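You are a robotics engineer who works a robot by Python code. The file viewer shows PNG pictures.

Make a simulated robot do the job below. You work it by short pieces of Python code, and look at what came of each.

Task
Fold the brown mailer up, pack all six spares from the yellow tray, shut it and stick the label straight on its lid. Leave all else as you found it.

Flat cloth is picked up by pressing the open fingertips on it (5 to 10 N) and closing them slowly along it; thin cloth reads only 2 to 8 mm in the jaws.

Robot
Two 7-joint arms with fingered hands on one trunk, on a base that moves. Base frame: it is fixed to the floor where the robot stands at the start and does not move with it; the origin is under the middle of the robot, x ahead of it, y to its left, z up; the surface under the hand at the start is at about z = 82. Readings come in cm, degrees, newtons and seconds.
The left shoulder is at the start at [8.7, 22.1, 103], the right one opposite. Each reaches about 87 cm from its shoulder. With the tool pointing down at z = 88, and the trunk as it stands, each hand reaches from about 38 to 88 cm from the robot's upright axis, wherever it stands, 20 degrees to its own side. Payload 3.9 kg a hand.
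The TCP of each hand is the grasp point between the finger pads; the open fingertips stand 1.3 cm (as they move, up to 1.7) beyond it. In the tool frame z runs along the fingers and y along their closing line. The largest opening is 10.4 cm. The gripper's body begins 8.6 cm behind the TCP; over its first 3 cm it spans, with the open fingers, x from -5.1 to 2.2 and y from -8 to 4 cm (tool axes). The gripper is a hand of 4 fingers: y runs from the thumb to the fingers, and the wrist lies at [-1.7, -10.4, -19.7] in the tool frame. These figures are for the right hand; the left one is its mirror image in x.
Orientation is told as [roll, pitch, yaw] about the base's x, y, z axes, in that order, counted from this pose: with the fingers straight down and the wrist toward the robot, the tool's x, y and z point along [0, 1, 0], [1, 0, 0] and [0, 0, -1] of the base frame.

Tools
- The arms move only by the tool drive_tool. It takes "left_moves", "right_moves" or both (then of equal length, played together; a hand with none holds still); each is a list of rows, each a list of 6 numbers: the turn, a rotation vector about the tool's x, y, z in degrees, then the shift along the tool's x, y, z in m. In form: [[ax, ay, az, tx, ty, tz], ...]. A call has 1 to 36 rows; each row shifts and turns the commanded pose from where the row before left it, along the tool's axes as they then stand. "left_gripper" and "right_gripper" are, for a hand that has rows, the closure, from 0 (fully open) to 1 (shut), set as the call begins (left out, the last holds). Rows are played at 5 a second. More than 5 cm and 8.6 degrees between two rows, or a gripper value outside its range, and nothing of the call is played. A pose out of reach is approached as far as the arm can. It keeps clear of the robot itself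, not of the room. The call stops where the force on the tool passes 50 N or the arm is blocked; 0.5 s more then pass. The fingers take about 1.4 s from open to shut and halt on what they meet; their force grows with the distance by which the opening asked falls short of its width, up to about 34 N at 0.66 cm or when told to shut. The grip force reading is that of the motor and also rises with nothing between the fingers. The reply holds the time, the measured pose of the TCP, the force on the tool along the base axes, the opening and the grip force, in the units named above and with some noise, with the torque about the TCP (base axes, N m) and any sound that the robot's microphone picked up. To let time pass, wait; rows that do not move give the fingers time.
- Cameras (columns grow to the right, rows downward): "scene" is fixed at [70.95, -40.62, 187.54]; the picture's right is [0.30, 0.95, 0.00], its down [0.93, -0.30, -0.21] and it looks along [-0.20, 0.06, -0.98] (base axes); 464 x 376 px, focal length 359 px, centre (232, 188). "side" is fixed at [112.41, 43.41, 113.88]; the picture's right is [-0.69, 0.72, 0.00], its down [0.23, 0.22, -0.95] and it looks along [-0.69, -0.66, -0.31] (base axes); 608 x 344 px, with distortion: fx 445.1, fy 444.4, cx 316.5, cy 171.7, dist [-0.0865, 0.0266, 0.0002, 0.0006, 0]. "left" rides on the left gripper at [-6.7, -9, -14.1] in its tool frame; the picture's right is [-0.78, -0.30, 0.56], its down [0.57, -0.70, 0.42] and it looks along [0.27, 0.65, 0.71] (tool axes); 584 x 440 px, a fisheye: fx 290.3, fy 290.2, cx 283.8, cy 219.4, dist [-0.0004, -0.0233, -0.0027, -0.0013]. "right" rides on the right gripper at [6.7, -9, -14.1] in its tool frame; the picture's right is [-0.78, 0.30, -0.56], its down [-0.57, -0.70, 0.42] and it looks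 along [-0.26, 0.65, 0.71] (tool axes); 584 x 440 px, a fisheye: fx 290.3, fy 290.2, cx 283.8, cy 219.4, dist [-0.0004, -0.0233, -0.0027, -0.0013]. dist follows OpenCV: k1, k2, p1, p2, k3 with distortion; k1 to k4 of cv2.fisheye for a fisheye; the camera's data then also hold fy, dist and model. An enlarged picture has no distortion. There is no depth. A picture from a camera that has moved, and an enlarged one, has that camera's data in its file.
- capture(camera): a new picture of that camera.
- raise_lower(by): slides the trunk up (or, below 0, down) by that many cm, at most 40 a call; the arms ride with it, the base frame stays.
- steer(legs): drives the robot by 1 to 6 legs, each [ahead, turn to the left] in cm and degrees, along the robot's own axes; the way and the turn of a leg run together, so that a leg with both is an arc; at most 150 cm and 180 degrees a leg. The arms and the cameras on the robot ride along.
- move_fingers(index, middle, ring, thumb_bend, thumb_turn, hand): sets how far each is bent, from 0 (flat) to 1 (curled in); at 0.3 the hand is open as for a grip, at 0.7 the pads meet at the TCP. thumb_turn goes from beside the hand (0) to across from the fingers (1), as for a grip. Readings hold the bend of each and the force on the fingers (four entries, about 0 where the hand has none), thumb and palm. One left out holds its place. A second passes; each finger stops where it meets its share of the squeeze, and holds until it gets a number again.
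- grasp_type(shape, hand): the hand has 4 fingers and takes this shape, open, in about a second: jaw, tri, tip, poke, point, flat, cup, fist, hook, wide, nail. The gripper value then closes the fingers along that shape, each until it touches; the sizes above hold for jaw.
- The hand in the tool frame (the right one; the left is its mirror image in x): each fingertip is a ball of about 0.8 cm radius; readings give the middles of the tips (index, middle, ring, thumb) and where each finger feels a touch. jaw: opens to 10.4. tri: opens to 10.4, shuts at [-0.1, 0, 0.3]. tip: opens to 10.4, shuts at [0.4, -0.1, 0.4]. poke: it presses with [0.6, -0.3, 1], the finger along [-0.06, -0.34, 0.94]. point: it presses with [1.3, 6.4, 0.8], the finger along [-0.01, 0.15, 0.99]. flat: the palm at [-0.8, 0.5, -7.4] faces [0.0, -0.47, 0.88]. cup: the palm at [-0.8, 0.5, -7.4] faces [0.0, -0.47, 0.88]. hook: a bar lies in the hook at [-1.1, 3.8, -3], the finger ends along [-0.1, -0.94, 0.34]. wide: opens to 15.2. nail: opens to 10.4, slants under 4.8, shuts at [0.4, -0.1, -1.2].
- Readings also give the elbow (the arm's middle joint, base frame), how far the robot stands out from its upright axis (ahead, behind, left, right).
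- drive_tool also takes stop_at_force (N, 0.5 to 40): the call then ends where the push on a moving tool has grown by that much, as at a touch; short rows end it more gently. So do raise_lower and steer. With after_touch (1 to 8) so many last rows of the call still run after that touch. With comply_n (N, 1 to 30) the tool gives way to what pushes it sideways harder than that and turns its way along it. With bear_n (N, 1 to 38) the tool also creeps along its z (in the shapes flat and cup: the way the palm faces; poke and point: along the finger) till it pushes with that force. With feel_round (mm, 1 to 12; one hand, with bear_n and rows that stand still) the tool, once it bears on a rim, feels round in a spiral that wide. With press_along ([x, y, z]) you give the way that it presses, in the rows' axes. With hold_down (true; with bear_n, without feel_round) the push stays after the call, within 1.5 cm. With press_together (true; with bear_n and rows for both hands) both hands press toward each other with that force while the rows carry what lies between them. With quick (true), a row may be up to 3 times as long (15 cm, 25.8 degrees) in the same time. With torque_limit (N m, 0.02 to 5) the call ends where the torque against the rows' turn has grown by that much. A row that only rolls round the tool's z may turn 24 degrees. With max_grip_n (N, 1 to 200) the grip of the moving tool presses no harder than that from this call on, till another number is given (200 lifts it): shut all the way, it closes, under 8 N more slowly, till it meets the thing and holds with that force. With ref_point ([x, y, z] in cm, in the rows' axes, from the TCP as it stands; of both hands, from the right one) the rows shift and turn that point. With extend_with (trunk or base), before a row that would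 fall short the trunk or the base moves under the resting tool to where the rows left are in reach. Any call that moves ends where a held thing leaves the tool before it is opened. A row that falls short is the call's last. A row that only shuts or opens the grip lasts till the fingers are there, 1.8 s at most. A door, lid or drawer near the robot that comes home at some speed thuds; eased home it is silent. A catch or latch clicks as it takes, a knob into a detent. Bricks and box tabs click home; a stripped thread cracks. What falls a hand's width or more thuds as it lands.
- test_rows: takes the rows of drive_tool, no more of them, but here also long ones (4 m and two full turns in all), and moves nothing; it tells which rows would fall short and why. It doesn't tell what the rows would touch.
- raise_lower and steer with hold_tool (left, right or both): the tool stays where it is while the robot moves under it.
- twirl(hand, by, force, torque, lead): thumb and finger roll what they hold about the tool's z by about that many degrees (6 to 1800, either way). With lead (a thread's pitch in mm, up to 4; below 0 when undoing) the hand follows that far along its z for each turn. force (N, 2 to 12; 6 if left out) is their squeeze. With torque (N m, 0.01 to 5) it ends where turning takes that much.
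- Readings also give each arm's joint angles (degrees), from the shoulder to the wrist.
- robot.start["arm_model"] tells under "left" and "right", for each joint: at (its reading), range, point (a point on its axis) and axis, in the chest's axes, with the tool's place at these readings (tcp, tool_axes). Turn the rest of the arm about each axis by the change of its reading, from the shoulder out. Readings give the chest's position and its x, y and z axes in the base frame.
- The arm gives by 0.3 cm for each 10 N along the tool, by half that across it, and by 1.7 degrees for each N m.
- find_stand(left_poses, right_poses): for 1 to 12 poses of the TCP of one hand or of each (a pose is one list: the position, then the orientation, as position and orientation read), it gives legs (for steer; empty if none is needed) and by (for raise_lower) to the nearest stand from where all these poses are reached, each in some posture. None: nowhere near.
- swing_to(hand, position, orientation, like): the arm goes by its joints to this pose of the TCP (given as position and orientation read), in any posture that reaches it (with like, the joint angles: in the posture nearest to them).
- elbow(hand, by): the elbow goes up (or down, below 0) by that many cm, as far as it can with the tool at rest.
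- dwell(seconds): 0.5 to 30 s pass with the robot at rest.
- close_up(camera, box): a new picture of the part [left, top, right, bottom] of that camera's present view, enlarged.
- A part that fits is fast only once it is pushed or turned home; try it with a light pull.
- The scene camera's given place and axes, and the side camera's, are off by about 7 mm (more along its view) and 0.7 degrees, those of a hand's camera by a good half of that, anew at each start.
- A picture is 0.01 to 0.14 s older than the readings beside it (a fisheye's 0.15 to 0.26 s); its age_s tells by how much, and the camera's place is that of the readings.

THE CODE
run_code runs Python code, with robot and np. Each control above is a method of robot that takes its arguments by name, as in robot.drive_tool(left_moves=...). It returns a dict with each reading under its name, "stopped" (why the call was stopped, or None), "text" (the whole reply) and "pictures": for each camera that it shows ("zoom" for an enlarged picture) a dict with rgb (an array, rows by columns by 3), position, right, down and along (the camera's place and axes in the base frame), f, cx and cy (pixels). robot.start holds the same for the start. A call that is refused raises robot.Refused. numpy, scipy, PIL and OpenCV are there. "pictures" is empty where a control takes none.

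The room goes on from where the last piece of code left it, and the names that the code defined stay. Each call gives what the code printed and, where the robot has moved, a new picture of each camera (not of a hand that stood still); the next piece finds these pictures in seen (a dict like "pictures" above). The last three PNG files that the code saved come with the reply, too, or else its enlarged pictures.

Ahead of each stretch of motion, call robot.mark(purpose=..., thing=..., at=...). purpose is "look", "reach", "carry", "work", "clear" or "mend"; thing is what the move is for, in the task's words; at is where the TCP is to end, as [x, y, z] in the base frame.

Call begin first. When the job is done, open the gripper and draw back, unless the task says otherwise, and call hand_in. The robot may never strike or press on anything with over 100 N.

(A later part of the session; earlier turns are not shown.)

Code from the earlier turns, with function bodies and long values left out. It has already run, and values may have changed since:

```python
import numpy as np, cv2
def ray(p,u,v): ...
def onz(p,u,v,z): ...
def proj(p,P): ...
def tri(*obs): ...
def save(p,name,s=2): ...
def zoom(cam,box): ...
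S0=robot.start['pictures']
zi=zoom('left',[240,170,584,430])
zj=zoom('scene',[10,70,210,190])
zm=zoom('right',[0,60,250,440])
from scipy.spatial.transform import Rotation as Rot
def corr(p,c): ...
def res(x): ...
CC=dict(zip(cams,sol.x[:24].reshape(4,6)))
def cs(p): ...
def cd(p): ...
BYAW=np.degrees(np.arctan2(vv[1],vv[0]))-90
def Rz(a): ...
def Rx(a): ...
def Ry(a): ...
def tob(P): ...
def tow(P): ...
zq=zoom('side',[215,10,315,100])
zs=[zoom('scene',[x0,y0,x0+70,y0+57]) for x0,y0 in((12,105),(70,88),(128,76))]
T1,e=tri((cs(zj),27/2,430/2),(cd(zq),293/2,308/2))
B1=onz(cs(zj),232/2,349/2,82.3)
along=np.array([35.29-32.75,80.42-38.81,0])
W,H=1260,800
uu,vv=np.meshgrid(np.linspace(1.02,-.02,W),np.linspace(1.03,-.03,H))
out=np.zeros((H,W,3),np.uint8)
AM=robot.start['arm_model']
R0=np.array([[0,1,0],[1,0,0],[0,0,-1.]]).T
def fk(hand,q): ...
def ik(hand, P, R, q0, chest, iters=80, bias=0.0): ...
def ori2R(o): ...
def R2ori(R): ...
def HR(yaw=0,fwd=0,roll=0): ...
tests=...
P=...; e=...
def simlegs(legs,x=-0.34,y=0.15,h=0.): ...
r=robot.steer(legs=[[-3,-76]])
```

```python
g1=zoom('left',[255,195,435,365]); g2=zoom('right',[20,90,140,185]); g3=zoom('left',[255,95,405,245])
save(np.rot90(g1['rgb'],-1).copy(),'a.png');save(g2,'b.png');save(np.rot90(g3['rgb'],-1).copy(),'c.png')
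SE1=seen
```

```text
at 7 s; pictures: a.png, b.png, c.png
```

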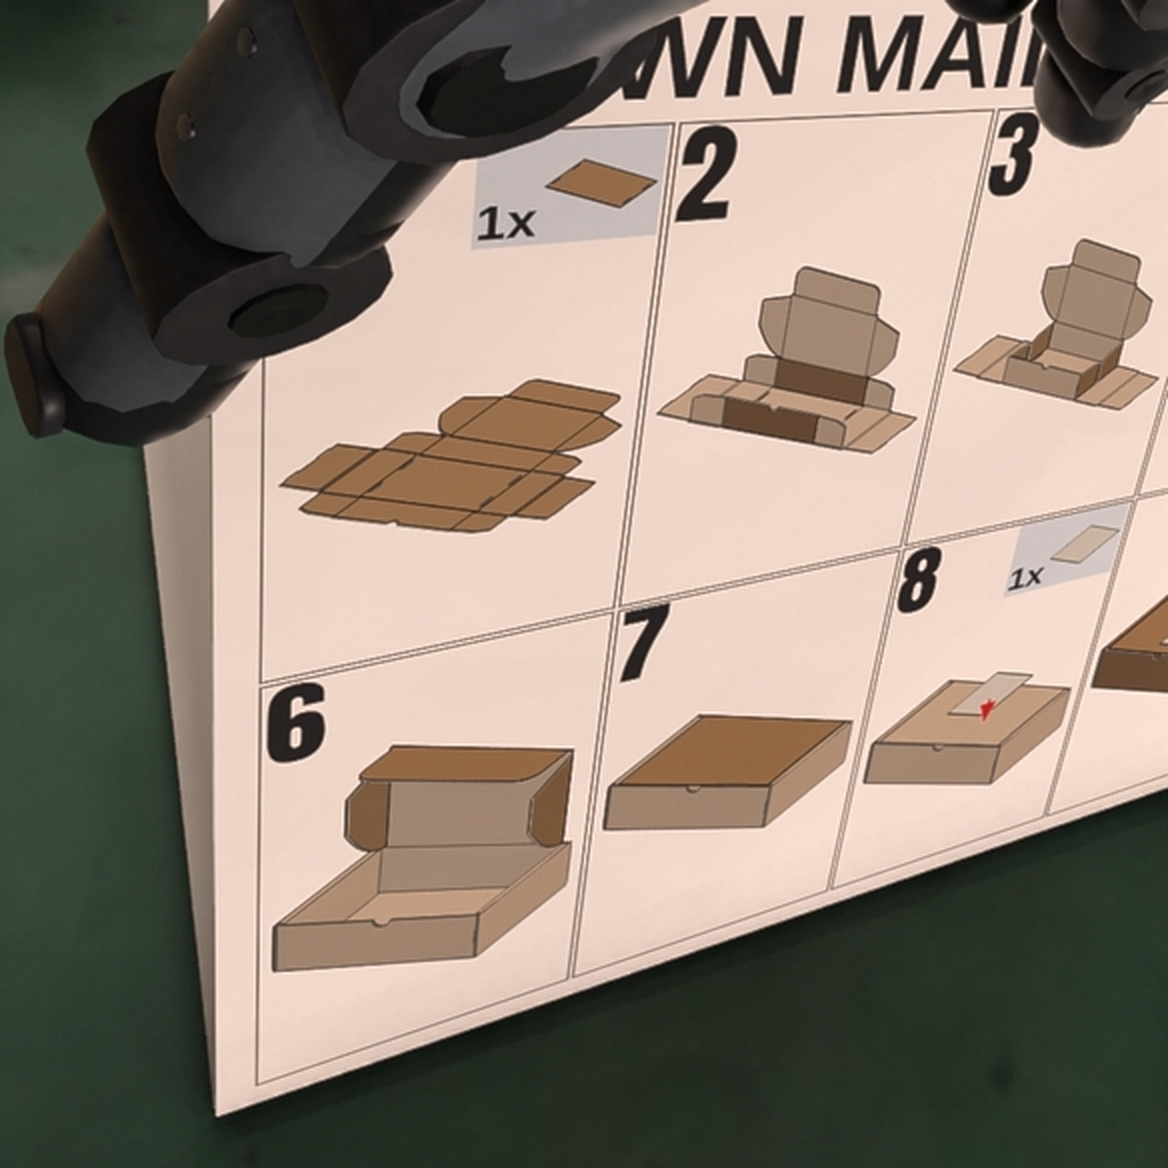

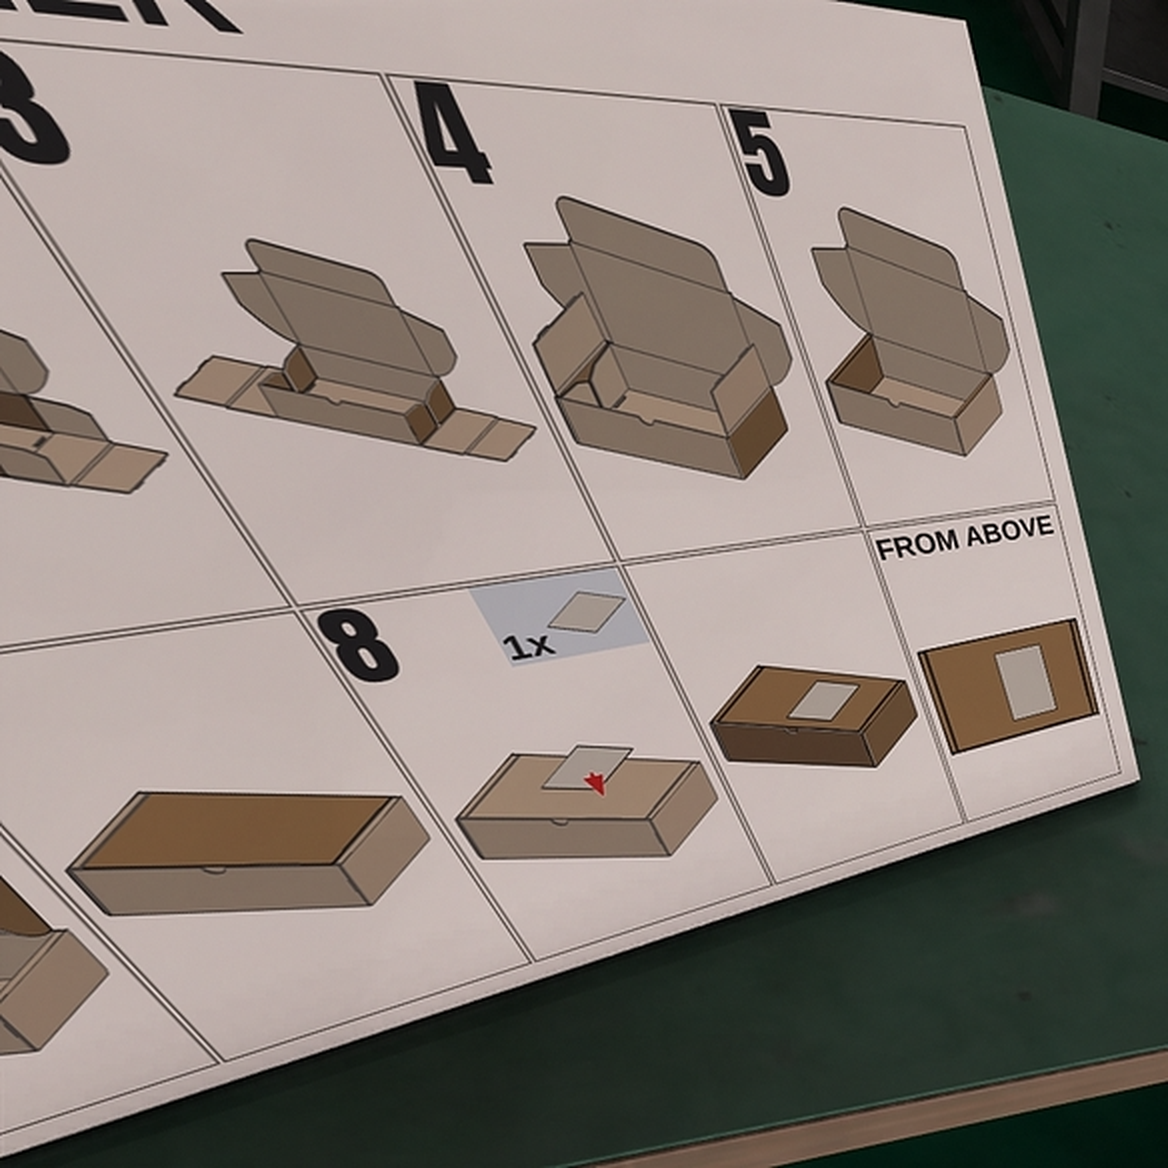

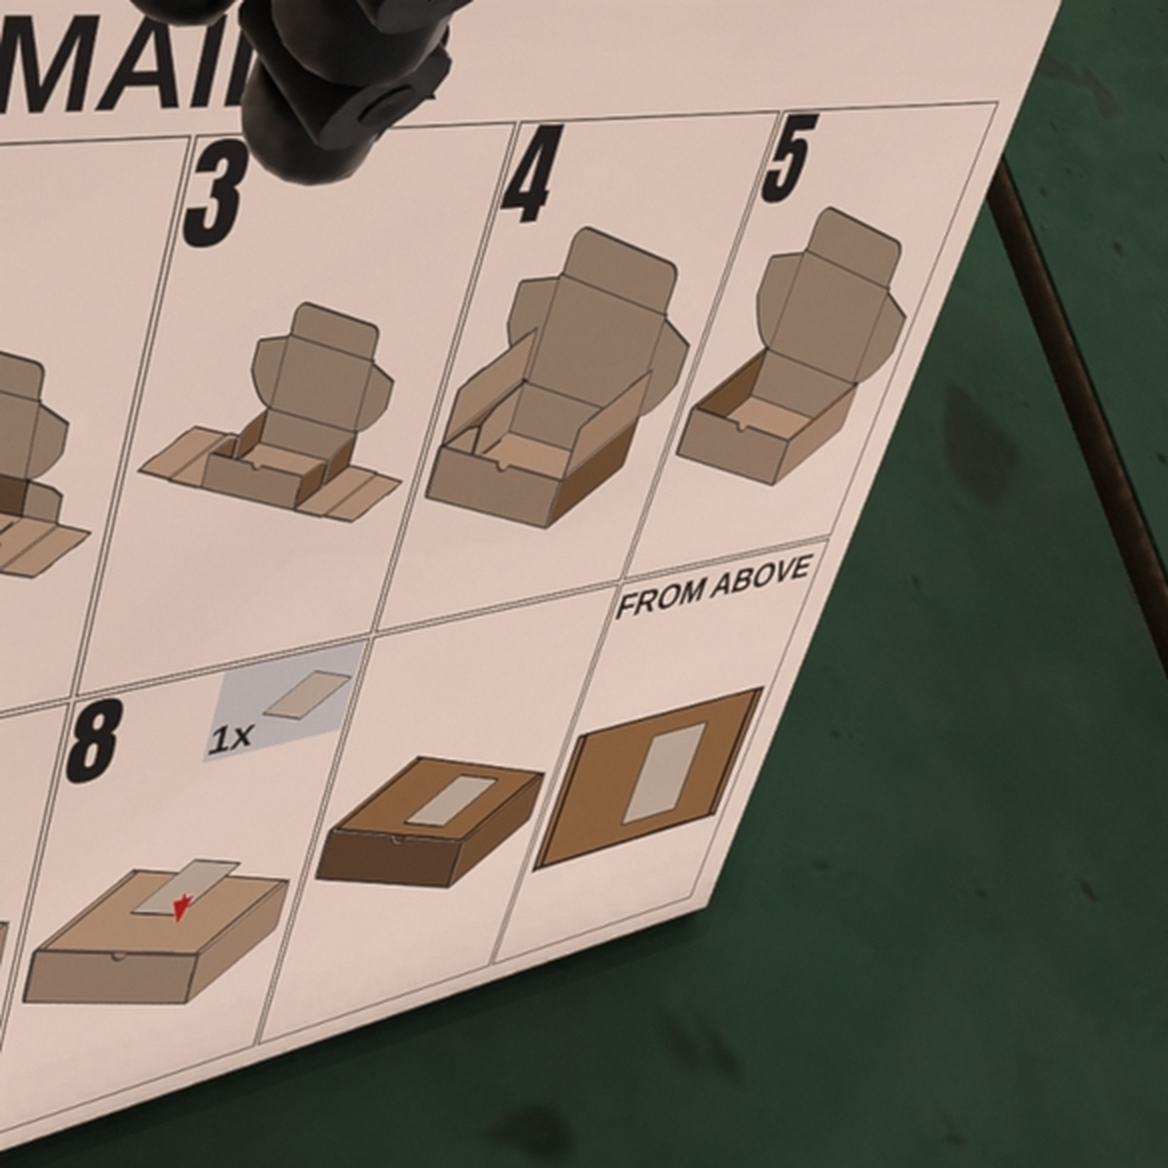

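```python
Hm=cv2.getPerspectiveTransform(np.float32([(919,653),(1075,619),(1098,715),(953,753)]),np.float32([(8.5,12.85),(8.5,-12.85),(-8.5,-12.85),(-8.5,12.85)]))
print(cv2.perspectiveTransform(np.float32([[(995,651),(1040,644),(1056,708),(1013,720)]]),Hm))
print(simlegs([[-12,0],[0,57.9]],-1.95,1.72,-76.3))
r=robot.steer(legs=[[-12,0],[0,57.9]]); print(r['text']); LAST=r
print(tob(r['chest position']),tob(r['left_position']),tob(r['right_position']),tob(r['left_elbow']),tob(r['right_elbow']))
```

```text
[[[ 6.25  1.41]
  [ 5.76 -6.05]
  [-5.4  -5.89]
  [-5.58  1.77]]]
(array([-53.77,   1.17]), np.float64(-0.10339183229579163))
t: 10.7
left_position: [42.98, 9.37, 117.82]
left_orientation: [0.1, 0.0, -19.2]
left_ft_force: [-0.1, -0.2, 0.2]
left_torque: [-0.01, 0.01, 0.0]
left_opening: 10.38
left_gripper_force: 0.0
left_shape: jaw
left_bend: [0.3, 0.3, 0.3, 0.3, 0.98]
left_finger forces: [0.0, 0.0, 0.0, 0.0, 0.1, 0.0]
left_fingertips: [[-1.2, 5.95, 0.33], [1.15, 5.97, 0.44], [3.46, 6.04, -0.01], [0.11, -6.02, 0.16]]
left_joint angles: [54.0, 52.9, -24.7, 139.9, 59.8, -115.5, 71.6]
left_elbow: [36.51, 42.28, 116.01]
right_position: [30.93, -33.56, 124.29]
right_orientation: [0.1, 0.1, -19.2]
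right_ft_force: [0.8, 0.4, 0.2]
right_torque: [0.0, -0.02, -0.03]
right_opening: 10.35
right_gripper_force: 0.1
right_shape: jaw
right_bend: [0.3, 0.3, 0.3, 0.3, 0.98]
right_finger forces: [0.0, 0.0, 0.0, 0.1, 0.1, 0.1]
right_fingertips: [[1.18, 5.84, 0.31], [-1.11, 5.97, 0.32], [-3.51, 6.02, -0.06], [0.01, -6.01, 0.14]]
right_joint angles: [31.0, 82.8, 8.7, 125.0, 82.2, -97.3, 41.9]
right_elbow: [-5.83, -39.33, 122.15]
trunk travel left (down, up): [-67.2, 26.8]
robot x, y, heading: [-5.04, 13.26, -19.1]
stands out: [57.3, 23.9, 48.4, 57.5]
chest position: [-5.02, 13.36, 121.99]
chest axes: [[0.9444, -0.3287, 0.0], [0.3287, 0.9444, 0.0007], [-0.0002, -0.0007, 1.0]]
[-53.98   1.08 121.99] [ -7.15  12.36 117.82] [ -5.12 -32.18 124.29] [-23.63  41.58 116.01] [-38.21 -49.2  122.15]
at 11 s; pictures: scene, right, left, side
```

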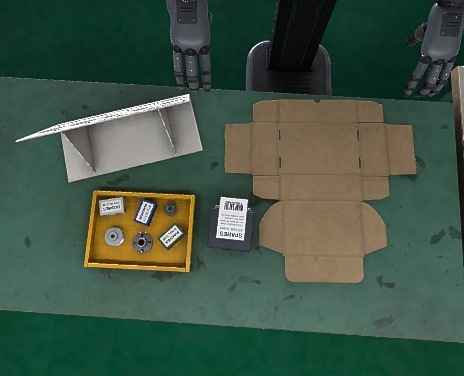

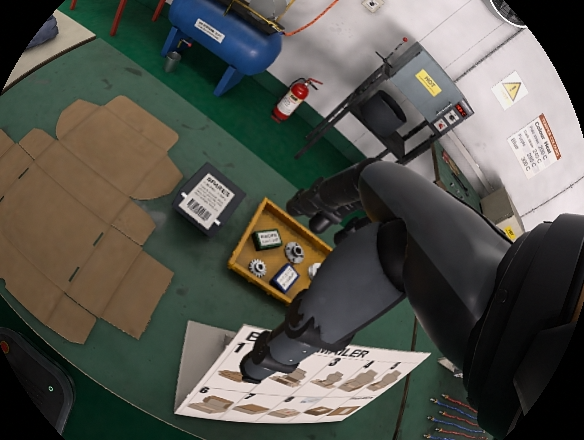

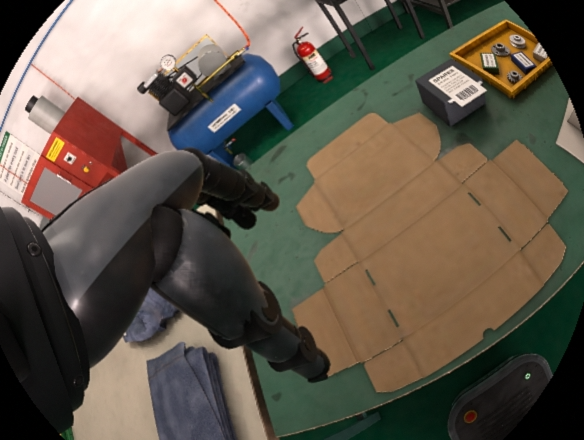

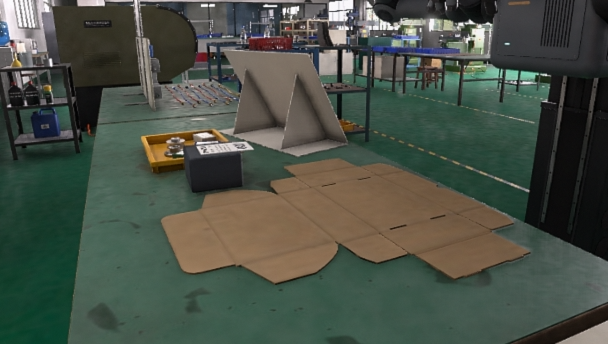

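```python
from scipy.spatial.transform import Slerp
from scipy.interpolate import PchipInterpolator
RW=Rz(BYAW)
def meas(h,r=None):
    r=r or LAST
    return tob(r[h+'_position']), RW.T@ori2R(r[h+'_orientation'])
CMD={h:meas(h) for h in('left','right')}
def rows_of(start,poses):
    P,R=start;out=[]
    for P2,R2 in poses:
        out.append([float(a) for a in np.r_[np.degrees(Rot.from_matrix(R.T@R2).as_rotvec()),R.T@(np.asarray(P2,float)-P)/100]]);P,R=np.asarray(P2,float),R2
    return out
def dense(start,wps,smooth=True):
    Ps=np.array([start[0]]+[np.asarray(w[0],float) for w in wps]);Rs=[start[1]]+[w[1] for w in wps]
    d=[max(np.linalg.norm(Ps[i+1]-Ps[i]),np.degrees(Rot.from_matrix(Rs[i].T@Rs[i+1]).magnitude())*0.55,1e-3) for i in range(len(wps))]
    s=np.r_[0,np.cumsum(d)]; sl=Slerp(s,Rot.from_matrix(np.array(Rs)))
    fP=PchipInterpolator(s,Ps) if smooth and len(wps)>1 else (lambda t:np.array([np.interp(t,s,Ps[:,k]) for k in range(3)]).T)
    return s[-1],fP,sl
def sample(D,n):
    L,fP,sl=D;t=np.minimum(np.linspace(0,L,n+1)[1:],L)
    return list(zip(fP(t),sl(t).as_matrix()))
def plan(left=None,right=None,step=3.5,n=None,smooth=True,hold=0):
    W={h:w for h,w in(('left',left),('right',right)) if w is not None}
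    D={h:dense(CMD[h],w,smooth) for h,w in W.items()}
    n=n or max(1,int(np.ceil(max(d[0] for d in D.values())/step)))
    while True:
        ps={h:sample(D[h],n) for h in D}
        rw={h:rows_of(CMD[h],ps[h]) for h in D}
        if all(np.linalg.norm(r[:3])<8.5 and np.linalg.norm(r[3:])<.049 for h in D for r in rw[h]):break
        n+=1
    for h in D: rw[h]+=[[0.]*6]*hold
    return rw,{h:ps[h][-1] for h in D}
def att(R):
    e=Rot.from_matrix(R@R0.T).as_euler('ZXY',degrees=True); return np.array([e[0],-e[2],e[1]])
def tips(h,r=None):
    r=r or LAST;P,R=meas(h,r);return P+np.array(r[h+'_fingertips'])@R.T
def show(r,hands=('left','right')):
    print('t',r['t'],'stopped',r['stopped'],{k:v for k,v in r.items() if 'sound' in k or 'heard' in k})
    for h in hands:
        P,R=meas(h,r)
        print(h,P,att(R).round(1),'cmd-meas',CMD[h][0]-P,'F',(RW.T@np.array(r[h+'_ft_force'])).round(1),'open',r[h+'_opening'],'ff',r[h+'_finger forces'],'elb',tob(r[h+'_elbow']).round(0),'q',np.round(r[h+'_joint angles']))
    known=('t:','left_','right_','trunk','robot x','stands','chest')
    for l in r['text'].split('\n'):
        if not l.startswith(known) or 'touch' in l or 'mean' in l: print('  >',l)
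def go(left=None,right=None,step=3.5,n=None,smooth=True,hold=0,lg=None,rg=None,quiet=False,**kw):
    global LAST
    rw,end=plan(left,right,step,n,smooth,hold)
    a={h+'_moves':rw[h] for h in rw}
    if lg is not None:a['left_gripper']=lg
    if rg is not None:a['right_gripper']=rg
    r=robot.drive_tool(**a,**kw);LAST=r
    for h in rw:
        CMD[h]=end[h]
        if r['stopped'] or any(k in kw for k in('bear_n','comply_n')): CMD[h]=meas(h,r)
    if not quiet: show(r,list(rw))
    return r
def test(left=None,right=None,step=4.5,**k):
    rw,end=plan(left,right,step)
    r=robot.test_rows(**{h+'_moves':rw[h] for h in rw}); print(r['text'])
def mark(p,thing,P): robot.mark(purpose=p,thing=thing,at=[round(float(x),1) for x in tow(P)])
test(left=[((-17,7,88),HR(0,20)),((-16,7,83),HR(0,20)),((-4,7,88),HR(0,0))],right=[((0,-12,100),HR(50)),((1.5,-6,84),HR(75))])
test(left=[((31,13.5,90),HR(0,0)),((31,13.5,83),HR(0,0))])
```

```text
left hand would fall short: row 1, 2, 3, 4, 5, 6, 7, 8, 9, 10, 11, 12 (row 1: joint 4, 6 at its end (1 is at the shoulder); short by 1.2 cm and 1.0 degrees; another posture of the arm reaches the last pose; with extend_with the robot looks for a place from which the rows are in reach)
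left fingertips at the last pose, as now bent (base frame): [[49.5, 0.4, 87.7], [50.4, 2.5, 87.6], [51.1, 4.8, 88.0], [38.6, 5.2, 87.9]]
right fingertips at the last pose, as now bent (base frame): [[47.8, -5.3, 83.7], [49.8, -6.5, 83.6], [51.8, -7.8, 84.0], [42.3, -15.9, 83.9]]
left hand would fall short: row 13, 14, 15, 16, 17 (row 13: the arm is stretched; short by 2.7 cm and 0.0 degrees; no clear posture reaches the last pose from here; it does with the base 10.0 cm ahead and 0.0 to the left; with extend_with the robot looks for a place from which the rows are in reach)
left fingertips at the last pose, as now bent (base frame): [[84.9, -4.5, 82.8], [85.7, -2.3, 82.6], [86.4, -0.1, 83.0], [73.9, 0.4, 83.0]]
at 11 s; pictures: scene, side
```

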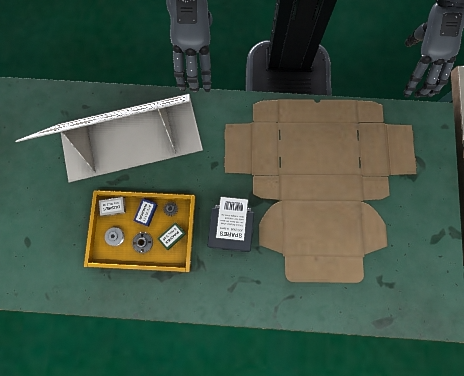

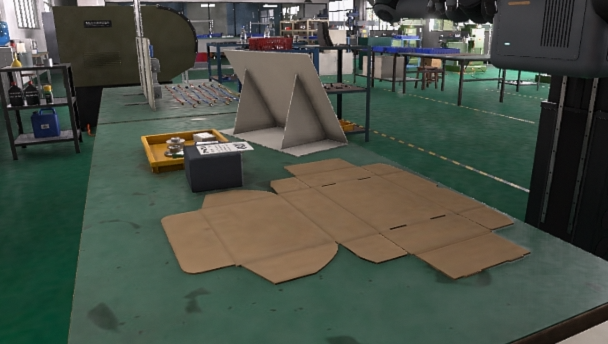

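```python
for wp in ([((-3,10,105),HR(0,10)),((-14,7,90),HR(0,15)),((-16,7,83),HR(0,15)),((-4,7,88),HR(0,0))],
           [((-4,10,105),HR(-10,15)),((-14,7,90),HR(-10,20)),((-16,7,83),HR(-10,20)),((-4,7,88),HR(0,0))],
           [((-4,12,105),HR(0,5)),((-14,7,92),HR(0,5)),((-16,7,83),HR(0,5)),((-4,7,88),HR(0,0))]):
    test(left=wp)
```

```text
every row is in reach
left fingertips at the last pose, as now bent (base frame): [[49.6, 0.4, 87.8], [50.4, 2.5, 87.7], [51.2, 4.8, 88.1], [38.7, 5.2, 88.0]]
every row is in reach
left fingertips at the last pose, as now bent (base frame): [[49.6, 0.4, 87.7], [50.4, 2.5, 87.6], [51.1, 4.8, 88.0], [38.7, 5.2, 87.9]]
every row is in reach
left fingertips at the last pose, as now bent (base frame): [[49.6, 0.3, 87.8], [50.4, 2.5, 87.7], [51.2, 4.8, 88.1], [38.7, 5.2, 88.0]]
at 11 s; pictures: scene, side
```

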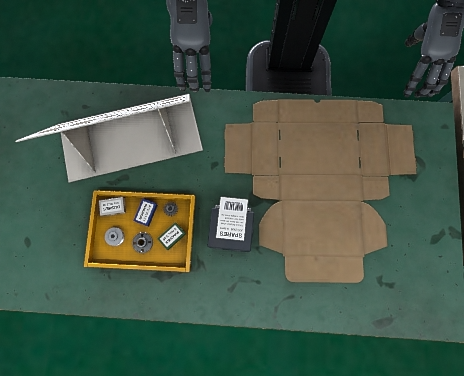

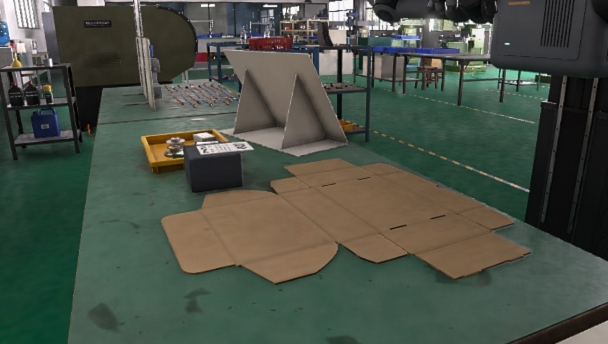

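```python
mark('reach','brown mailer, front wall',(-15,7,86))
r=robot.grasp_type(shape='nail',hand='left')
r=go(left=[((-4,11,105),HR(0,12)),((-12,7.5,92),HR(0,15)),((-15,7,86),HR(0,15))],
     right=[((-3,-19,114),HR(20)),((1,-9,98),HR(55)),((1.5,-6,85.5),HR(75))],lg=0.65,rg=0.65,step=3.2)
print(r['text']); print(tips('left'),tips('right'))
p=seen['side'] if False else None
```

```text
t 15.4 stopped None {}
left [-14.92   7.01  85.97] [ 0.2 15.1 -0.2] cmd-meas [-0.08 -0.01  0.03] F [-0.2  1.4  0.1] open 3.66 ff [0.0, 0.0, 0.0, 0.0, 0.0, 0.1] elb [-35.  43. 104.] q [ 23.  50. -83. 133. -25. -86.  95.]
right [ 1.55 -6.03 85.43] [74.9 -0.2  0. ] cmd-meas [-0.05  0.03  0.07] F [-0.1  0.4 -0.2] open 3.63 ff [0.1, 0.0, 0.1, 0.0, 0.0, 0.1] elb [-28. -37. 107.] q [ 39.  43. -48.  99.  74. -60. -29.]
  > left joints allow a turn about the tool's z of: [120.0, -80.0]
  > right joints allow a turn about the tool's z of: [150.0, -150.0]
t: 15.4
left_position: [33.93, 6.73, 85.97]
left_orientation: [-0.2, -15.1, -18.0]
left_ft_force: [0.2, 1.4, 0.1]
left_torque: [-0.01, 0.01, 0.0]
left_opening: 3.66
left_gripper_force: 0.0
left_shape: nail
left_bend: [0.67, 0.93, 0.95, 0.47, 1.0]
left_finger forces: [0.0, 0.0, 0.0, 0.0, 0.0, 0.1]
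left_fingertips: [[-0.95, 2.48, -1.21], [1.08, -0.51, -4.63], [2.93, -0.77, -5.49], [-0.04, -2.69, -1.23]]
left_joint angles: [22.7, 50.5, -82.8, 133.4, -24.9, -86.5, 94.8]
left_elbow: [25.93, 47.16, 103.54]
right_position: [45.47, -10.82, 85.43]
right_orientation: [0.0, 0.2, 56.6]
right_ft_force: [0.0, 0.4, -0.2]
right_torque: [0.0, 0.03, -0.03]
right_opening: 3.63
right_gripper_force: 0.1
right_shape: jaw
right_bend: [0.56, 0.56, 0.56, 0.57, 1.0]
right_finger forces: [0.1, 0.0, 0.1, 0.0, 0.0, 0.1]
right_fingertips: [[0.91, 2.59, 0.38], [-1.1, 2.62, 0.41], [-3.14, 2.64, 0.04], [0.04, -2.74, 0.24]]
right_joint angles: [39.0, 43.0, -47.7, 99.0, 74.4, -60.0, -29.0]
right_elbow: [7.55, -31.4, 106.57]
left joints allow a turn about the tool's z of: [120.0, -80.0]
right joints allow a turn about the tool's z of: [150.0, -150.0]
trunk travel left (down, up): [-67.2, 26.8]
robot x, y, heading: [-5.04, 13.26, -19.1]
stands out: [61.5, 23.9, 48.5, 45.9]
chest position: [-5.07, 13.34, 121.91]
chest axes: [[0.9443, -0.3292, -0.0001], [0.3292, 0.9443, 0.0001], [0.0, -0.0002, 1.0]]
[[-12.83   6.08  87.79]
 [-16.62   8.1   90.3 ]
 [-17.1    9.95  91.06]
 [-17.83   6.96  86.46]] [[ 1.35 -3.29 85.04]
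 [ 3.29 -3.78 85.01]
 [ 5.27 -4.29 85.38]
 [ 0.8  -8.66 85.2 ]]
at 15 s; pictures: scene, right, left, side
```

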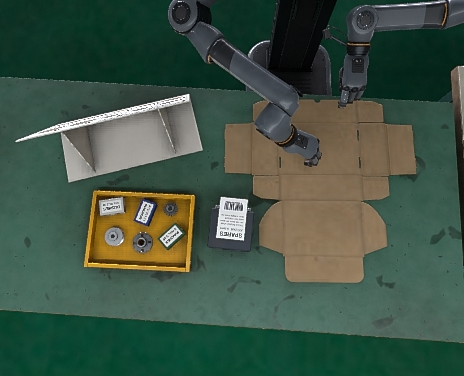

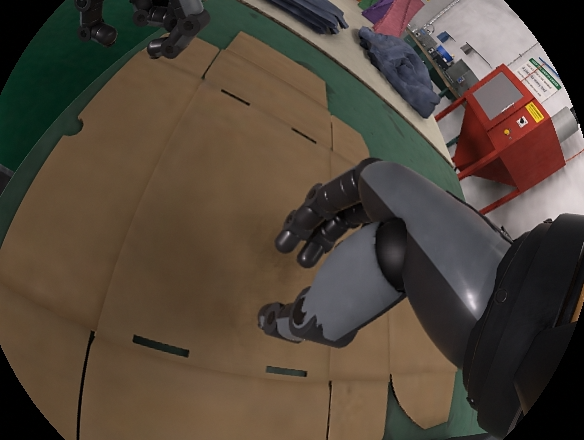

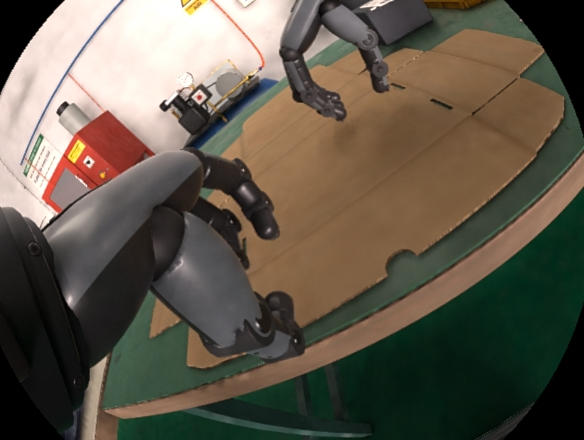

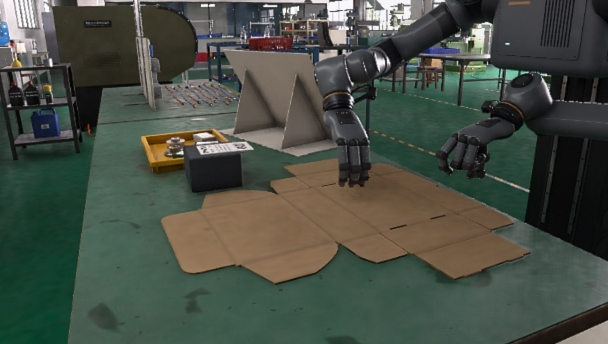

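```python
n1=zoom('right',[65,0,215,90]); n2=zoom('left',[230,270,340,380]); n3=zoom('side',[425,115,525,200])
save(n1,'a.png');save(n2,'b.png',1.5);save(n3,'c.png')
```

```text
at 15 s; pictures: a.png, b.png, c.png
```

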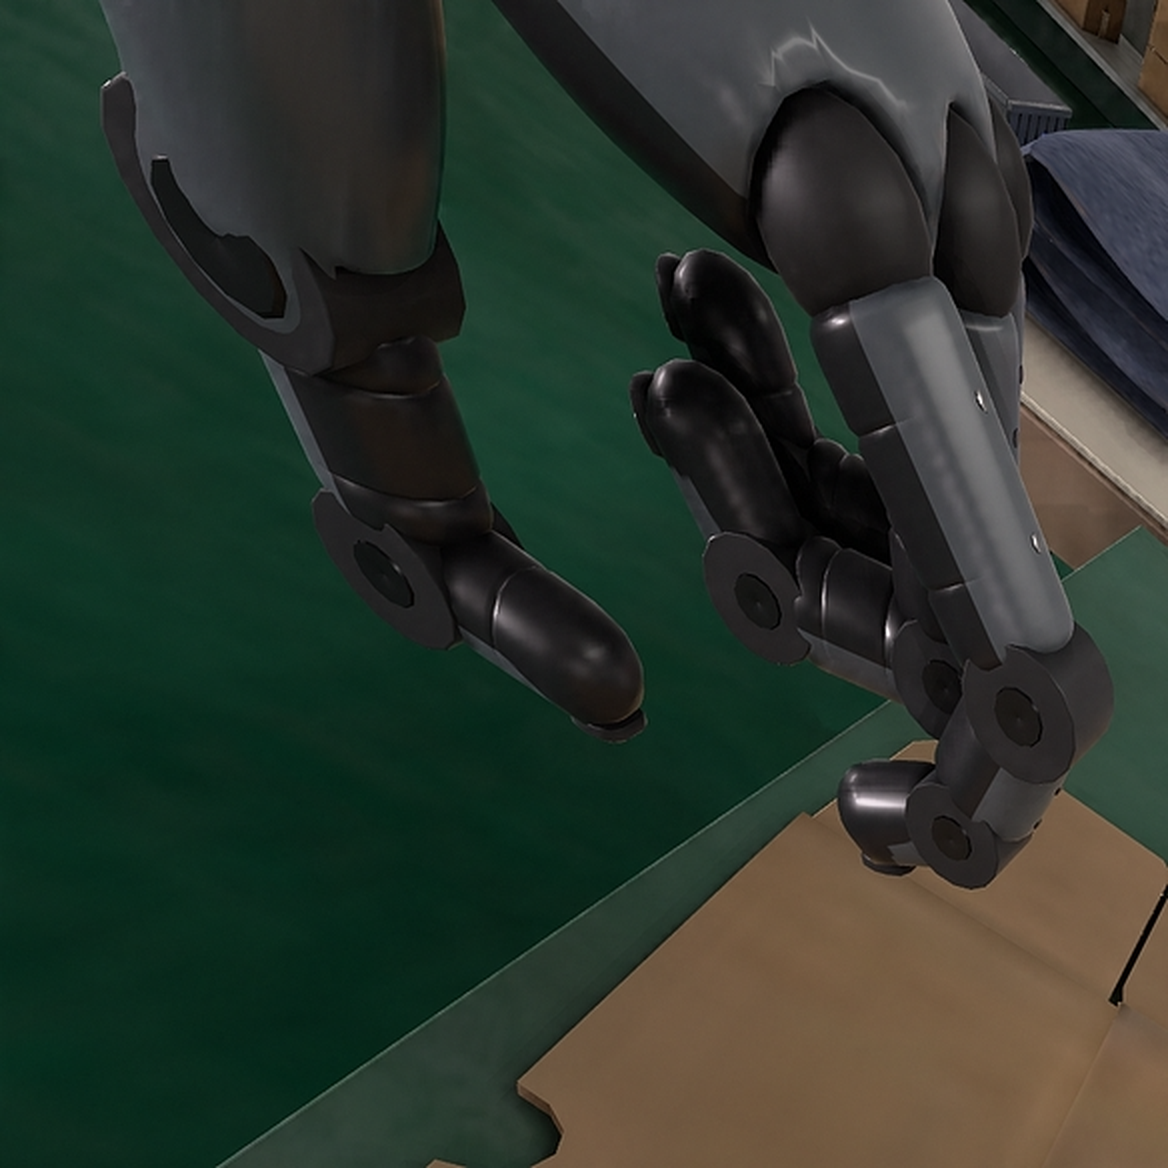

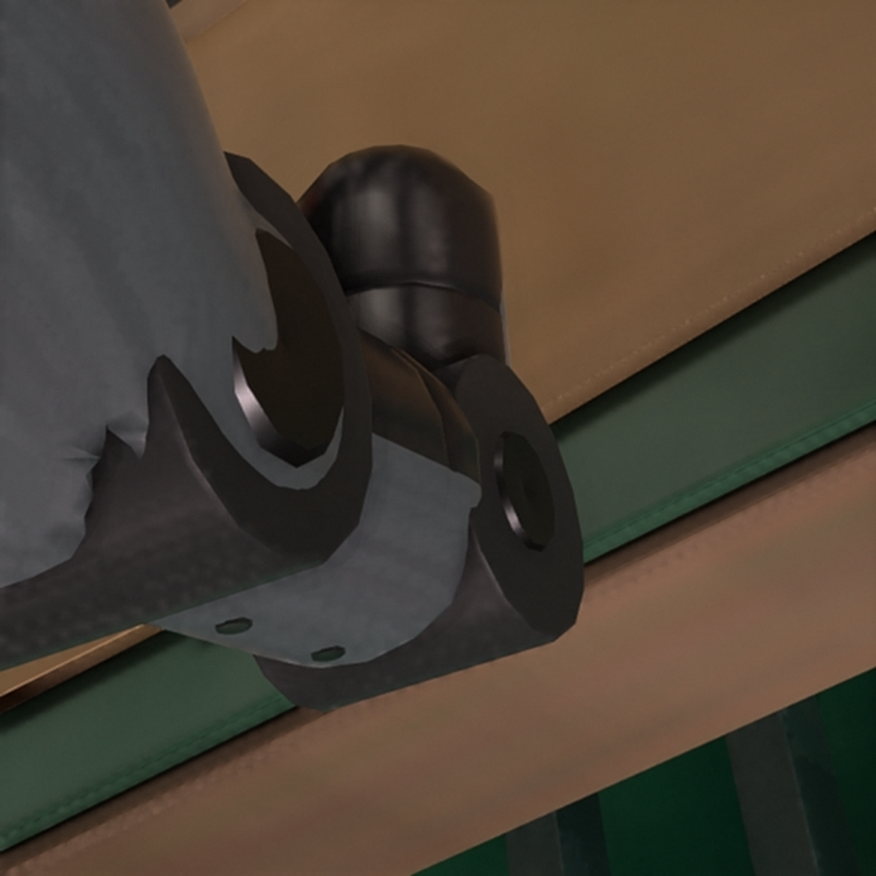

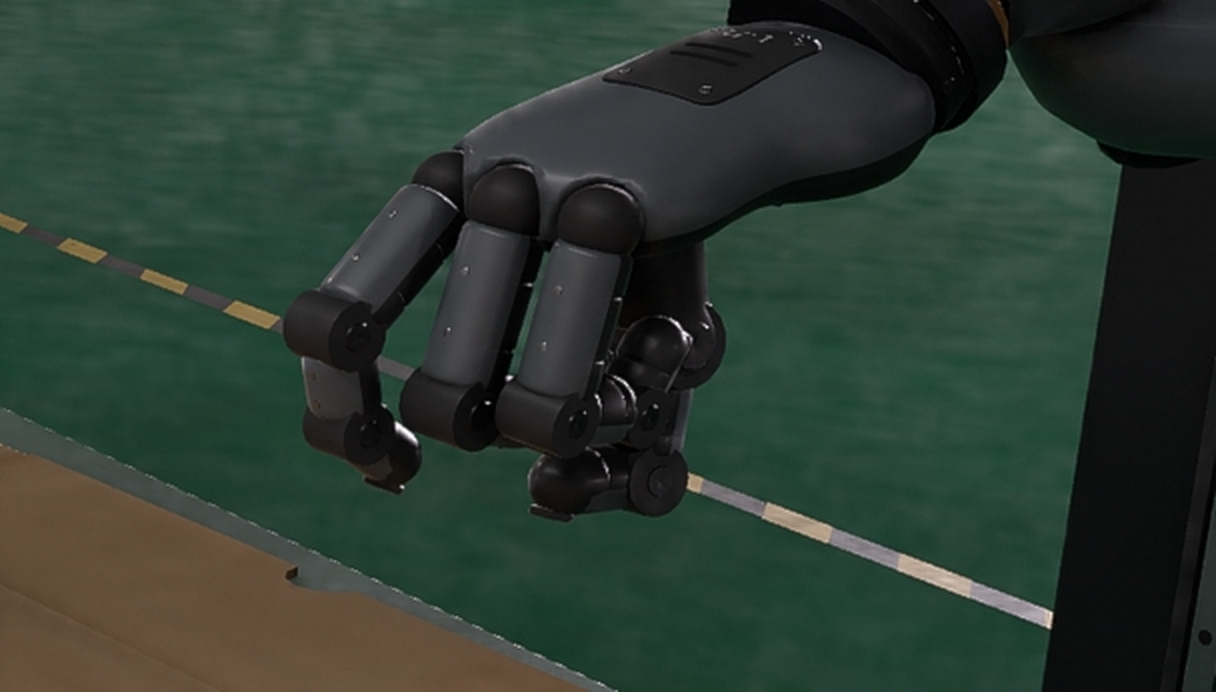

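```python
SE3=seen; R3=LAST
m1=zoom('right',[60,280,330,420]); m2=zoom('right',[180,50,350,170]); m3=zoom('left',[370,70,570,290])
save(m1,'a.png');save(m2,'b.png');save(m3,'c.png')
```

```text
at 15 s; pictures: a.png, b.png, c.png
```

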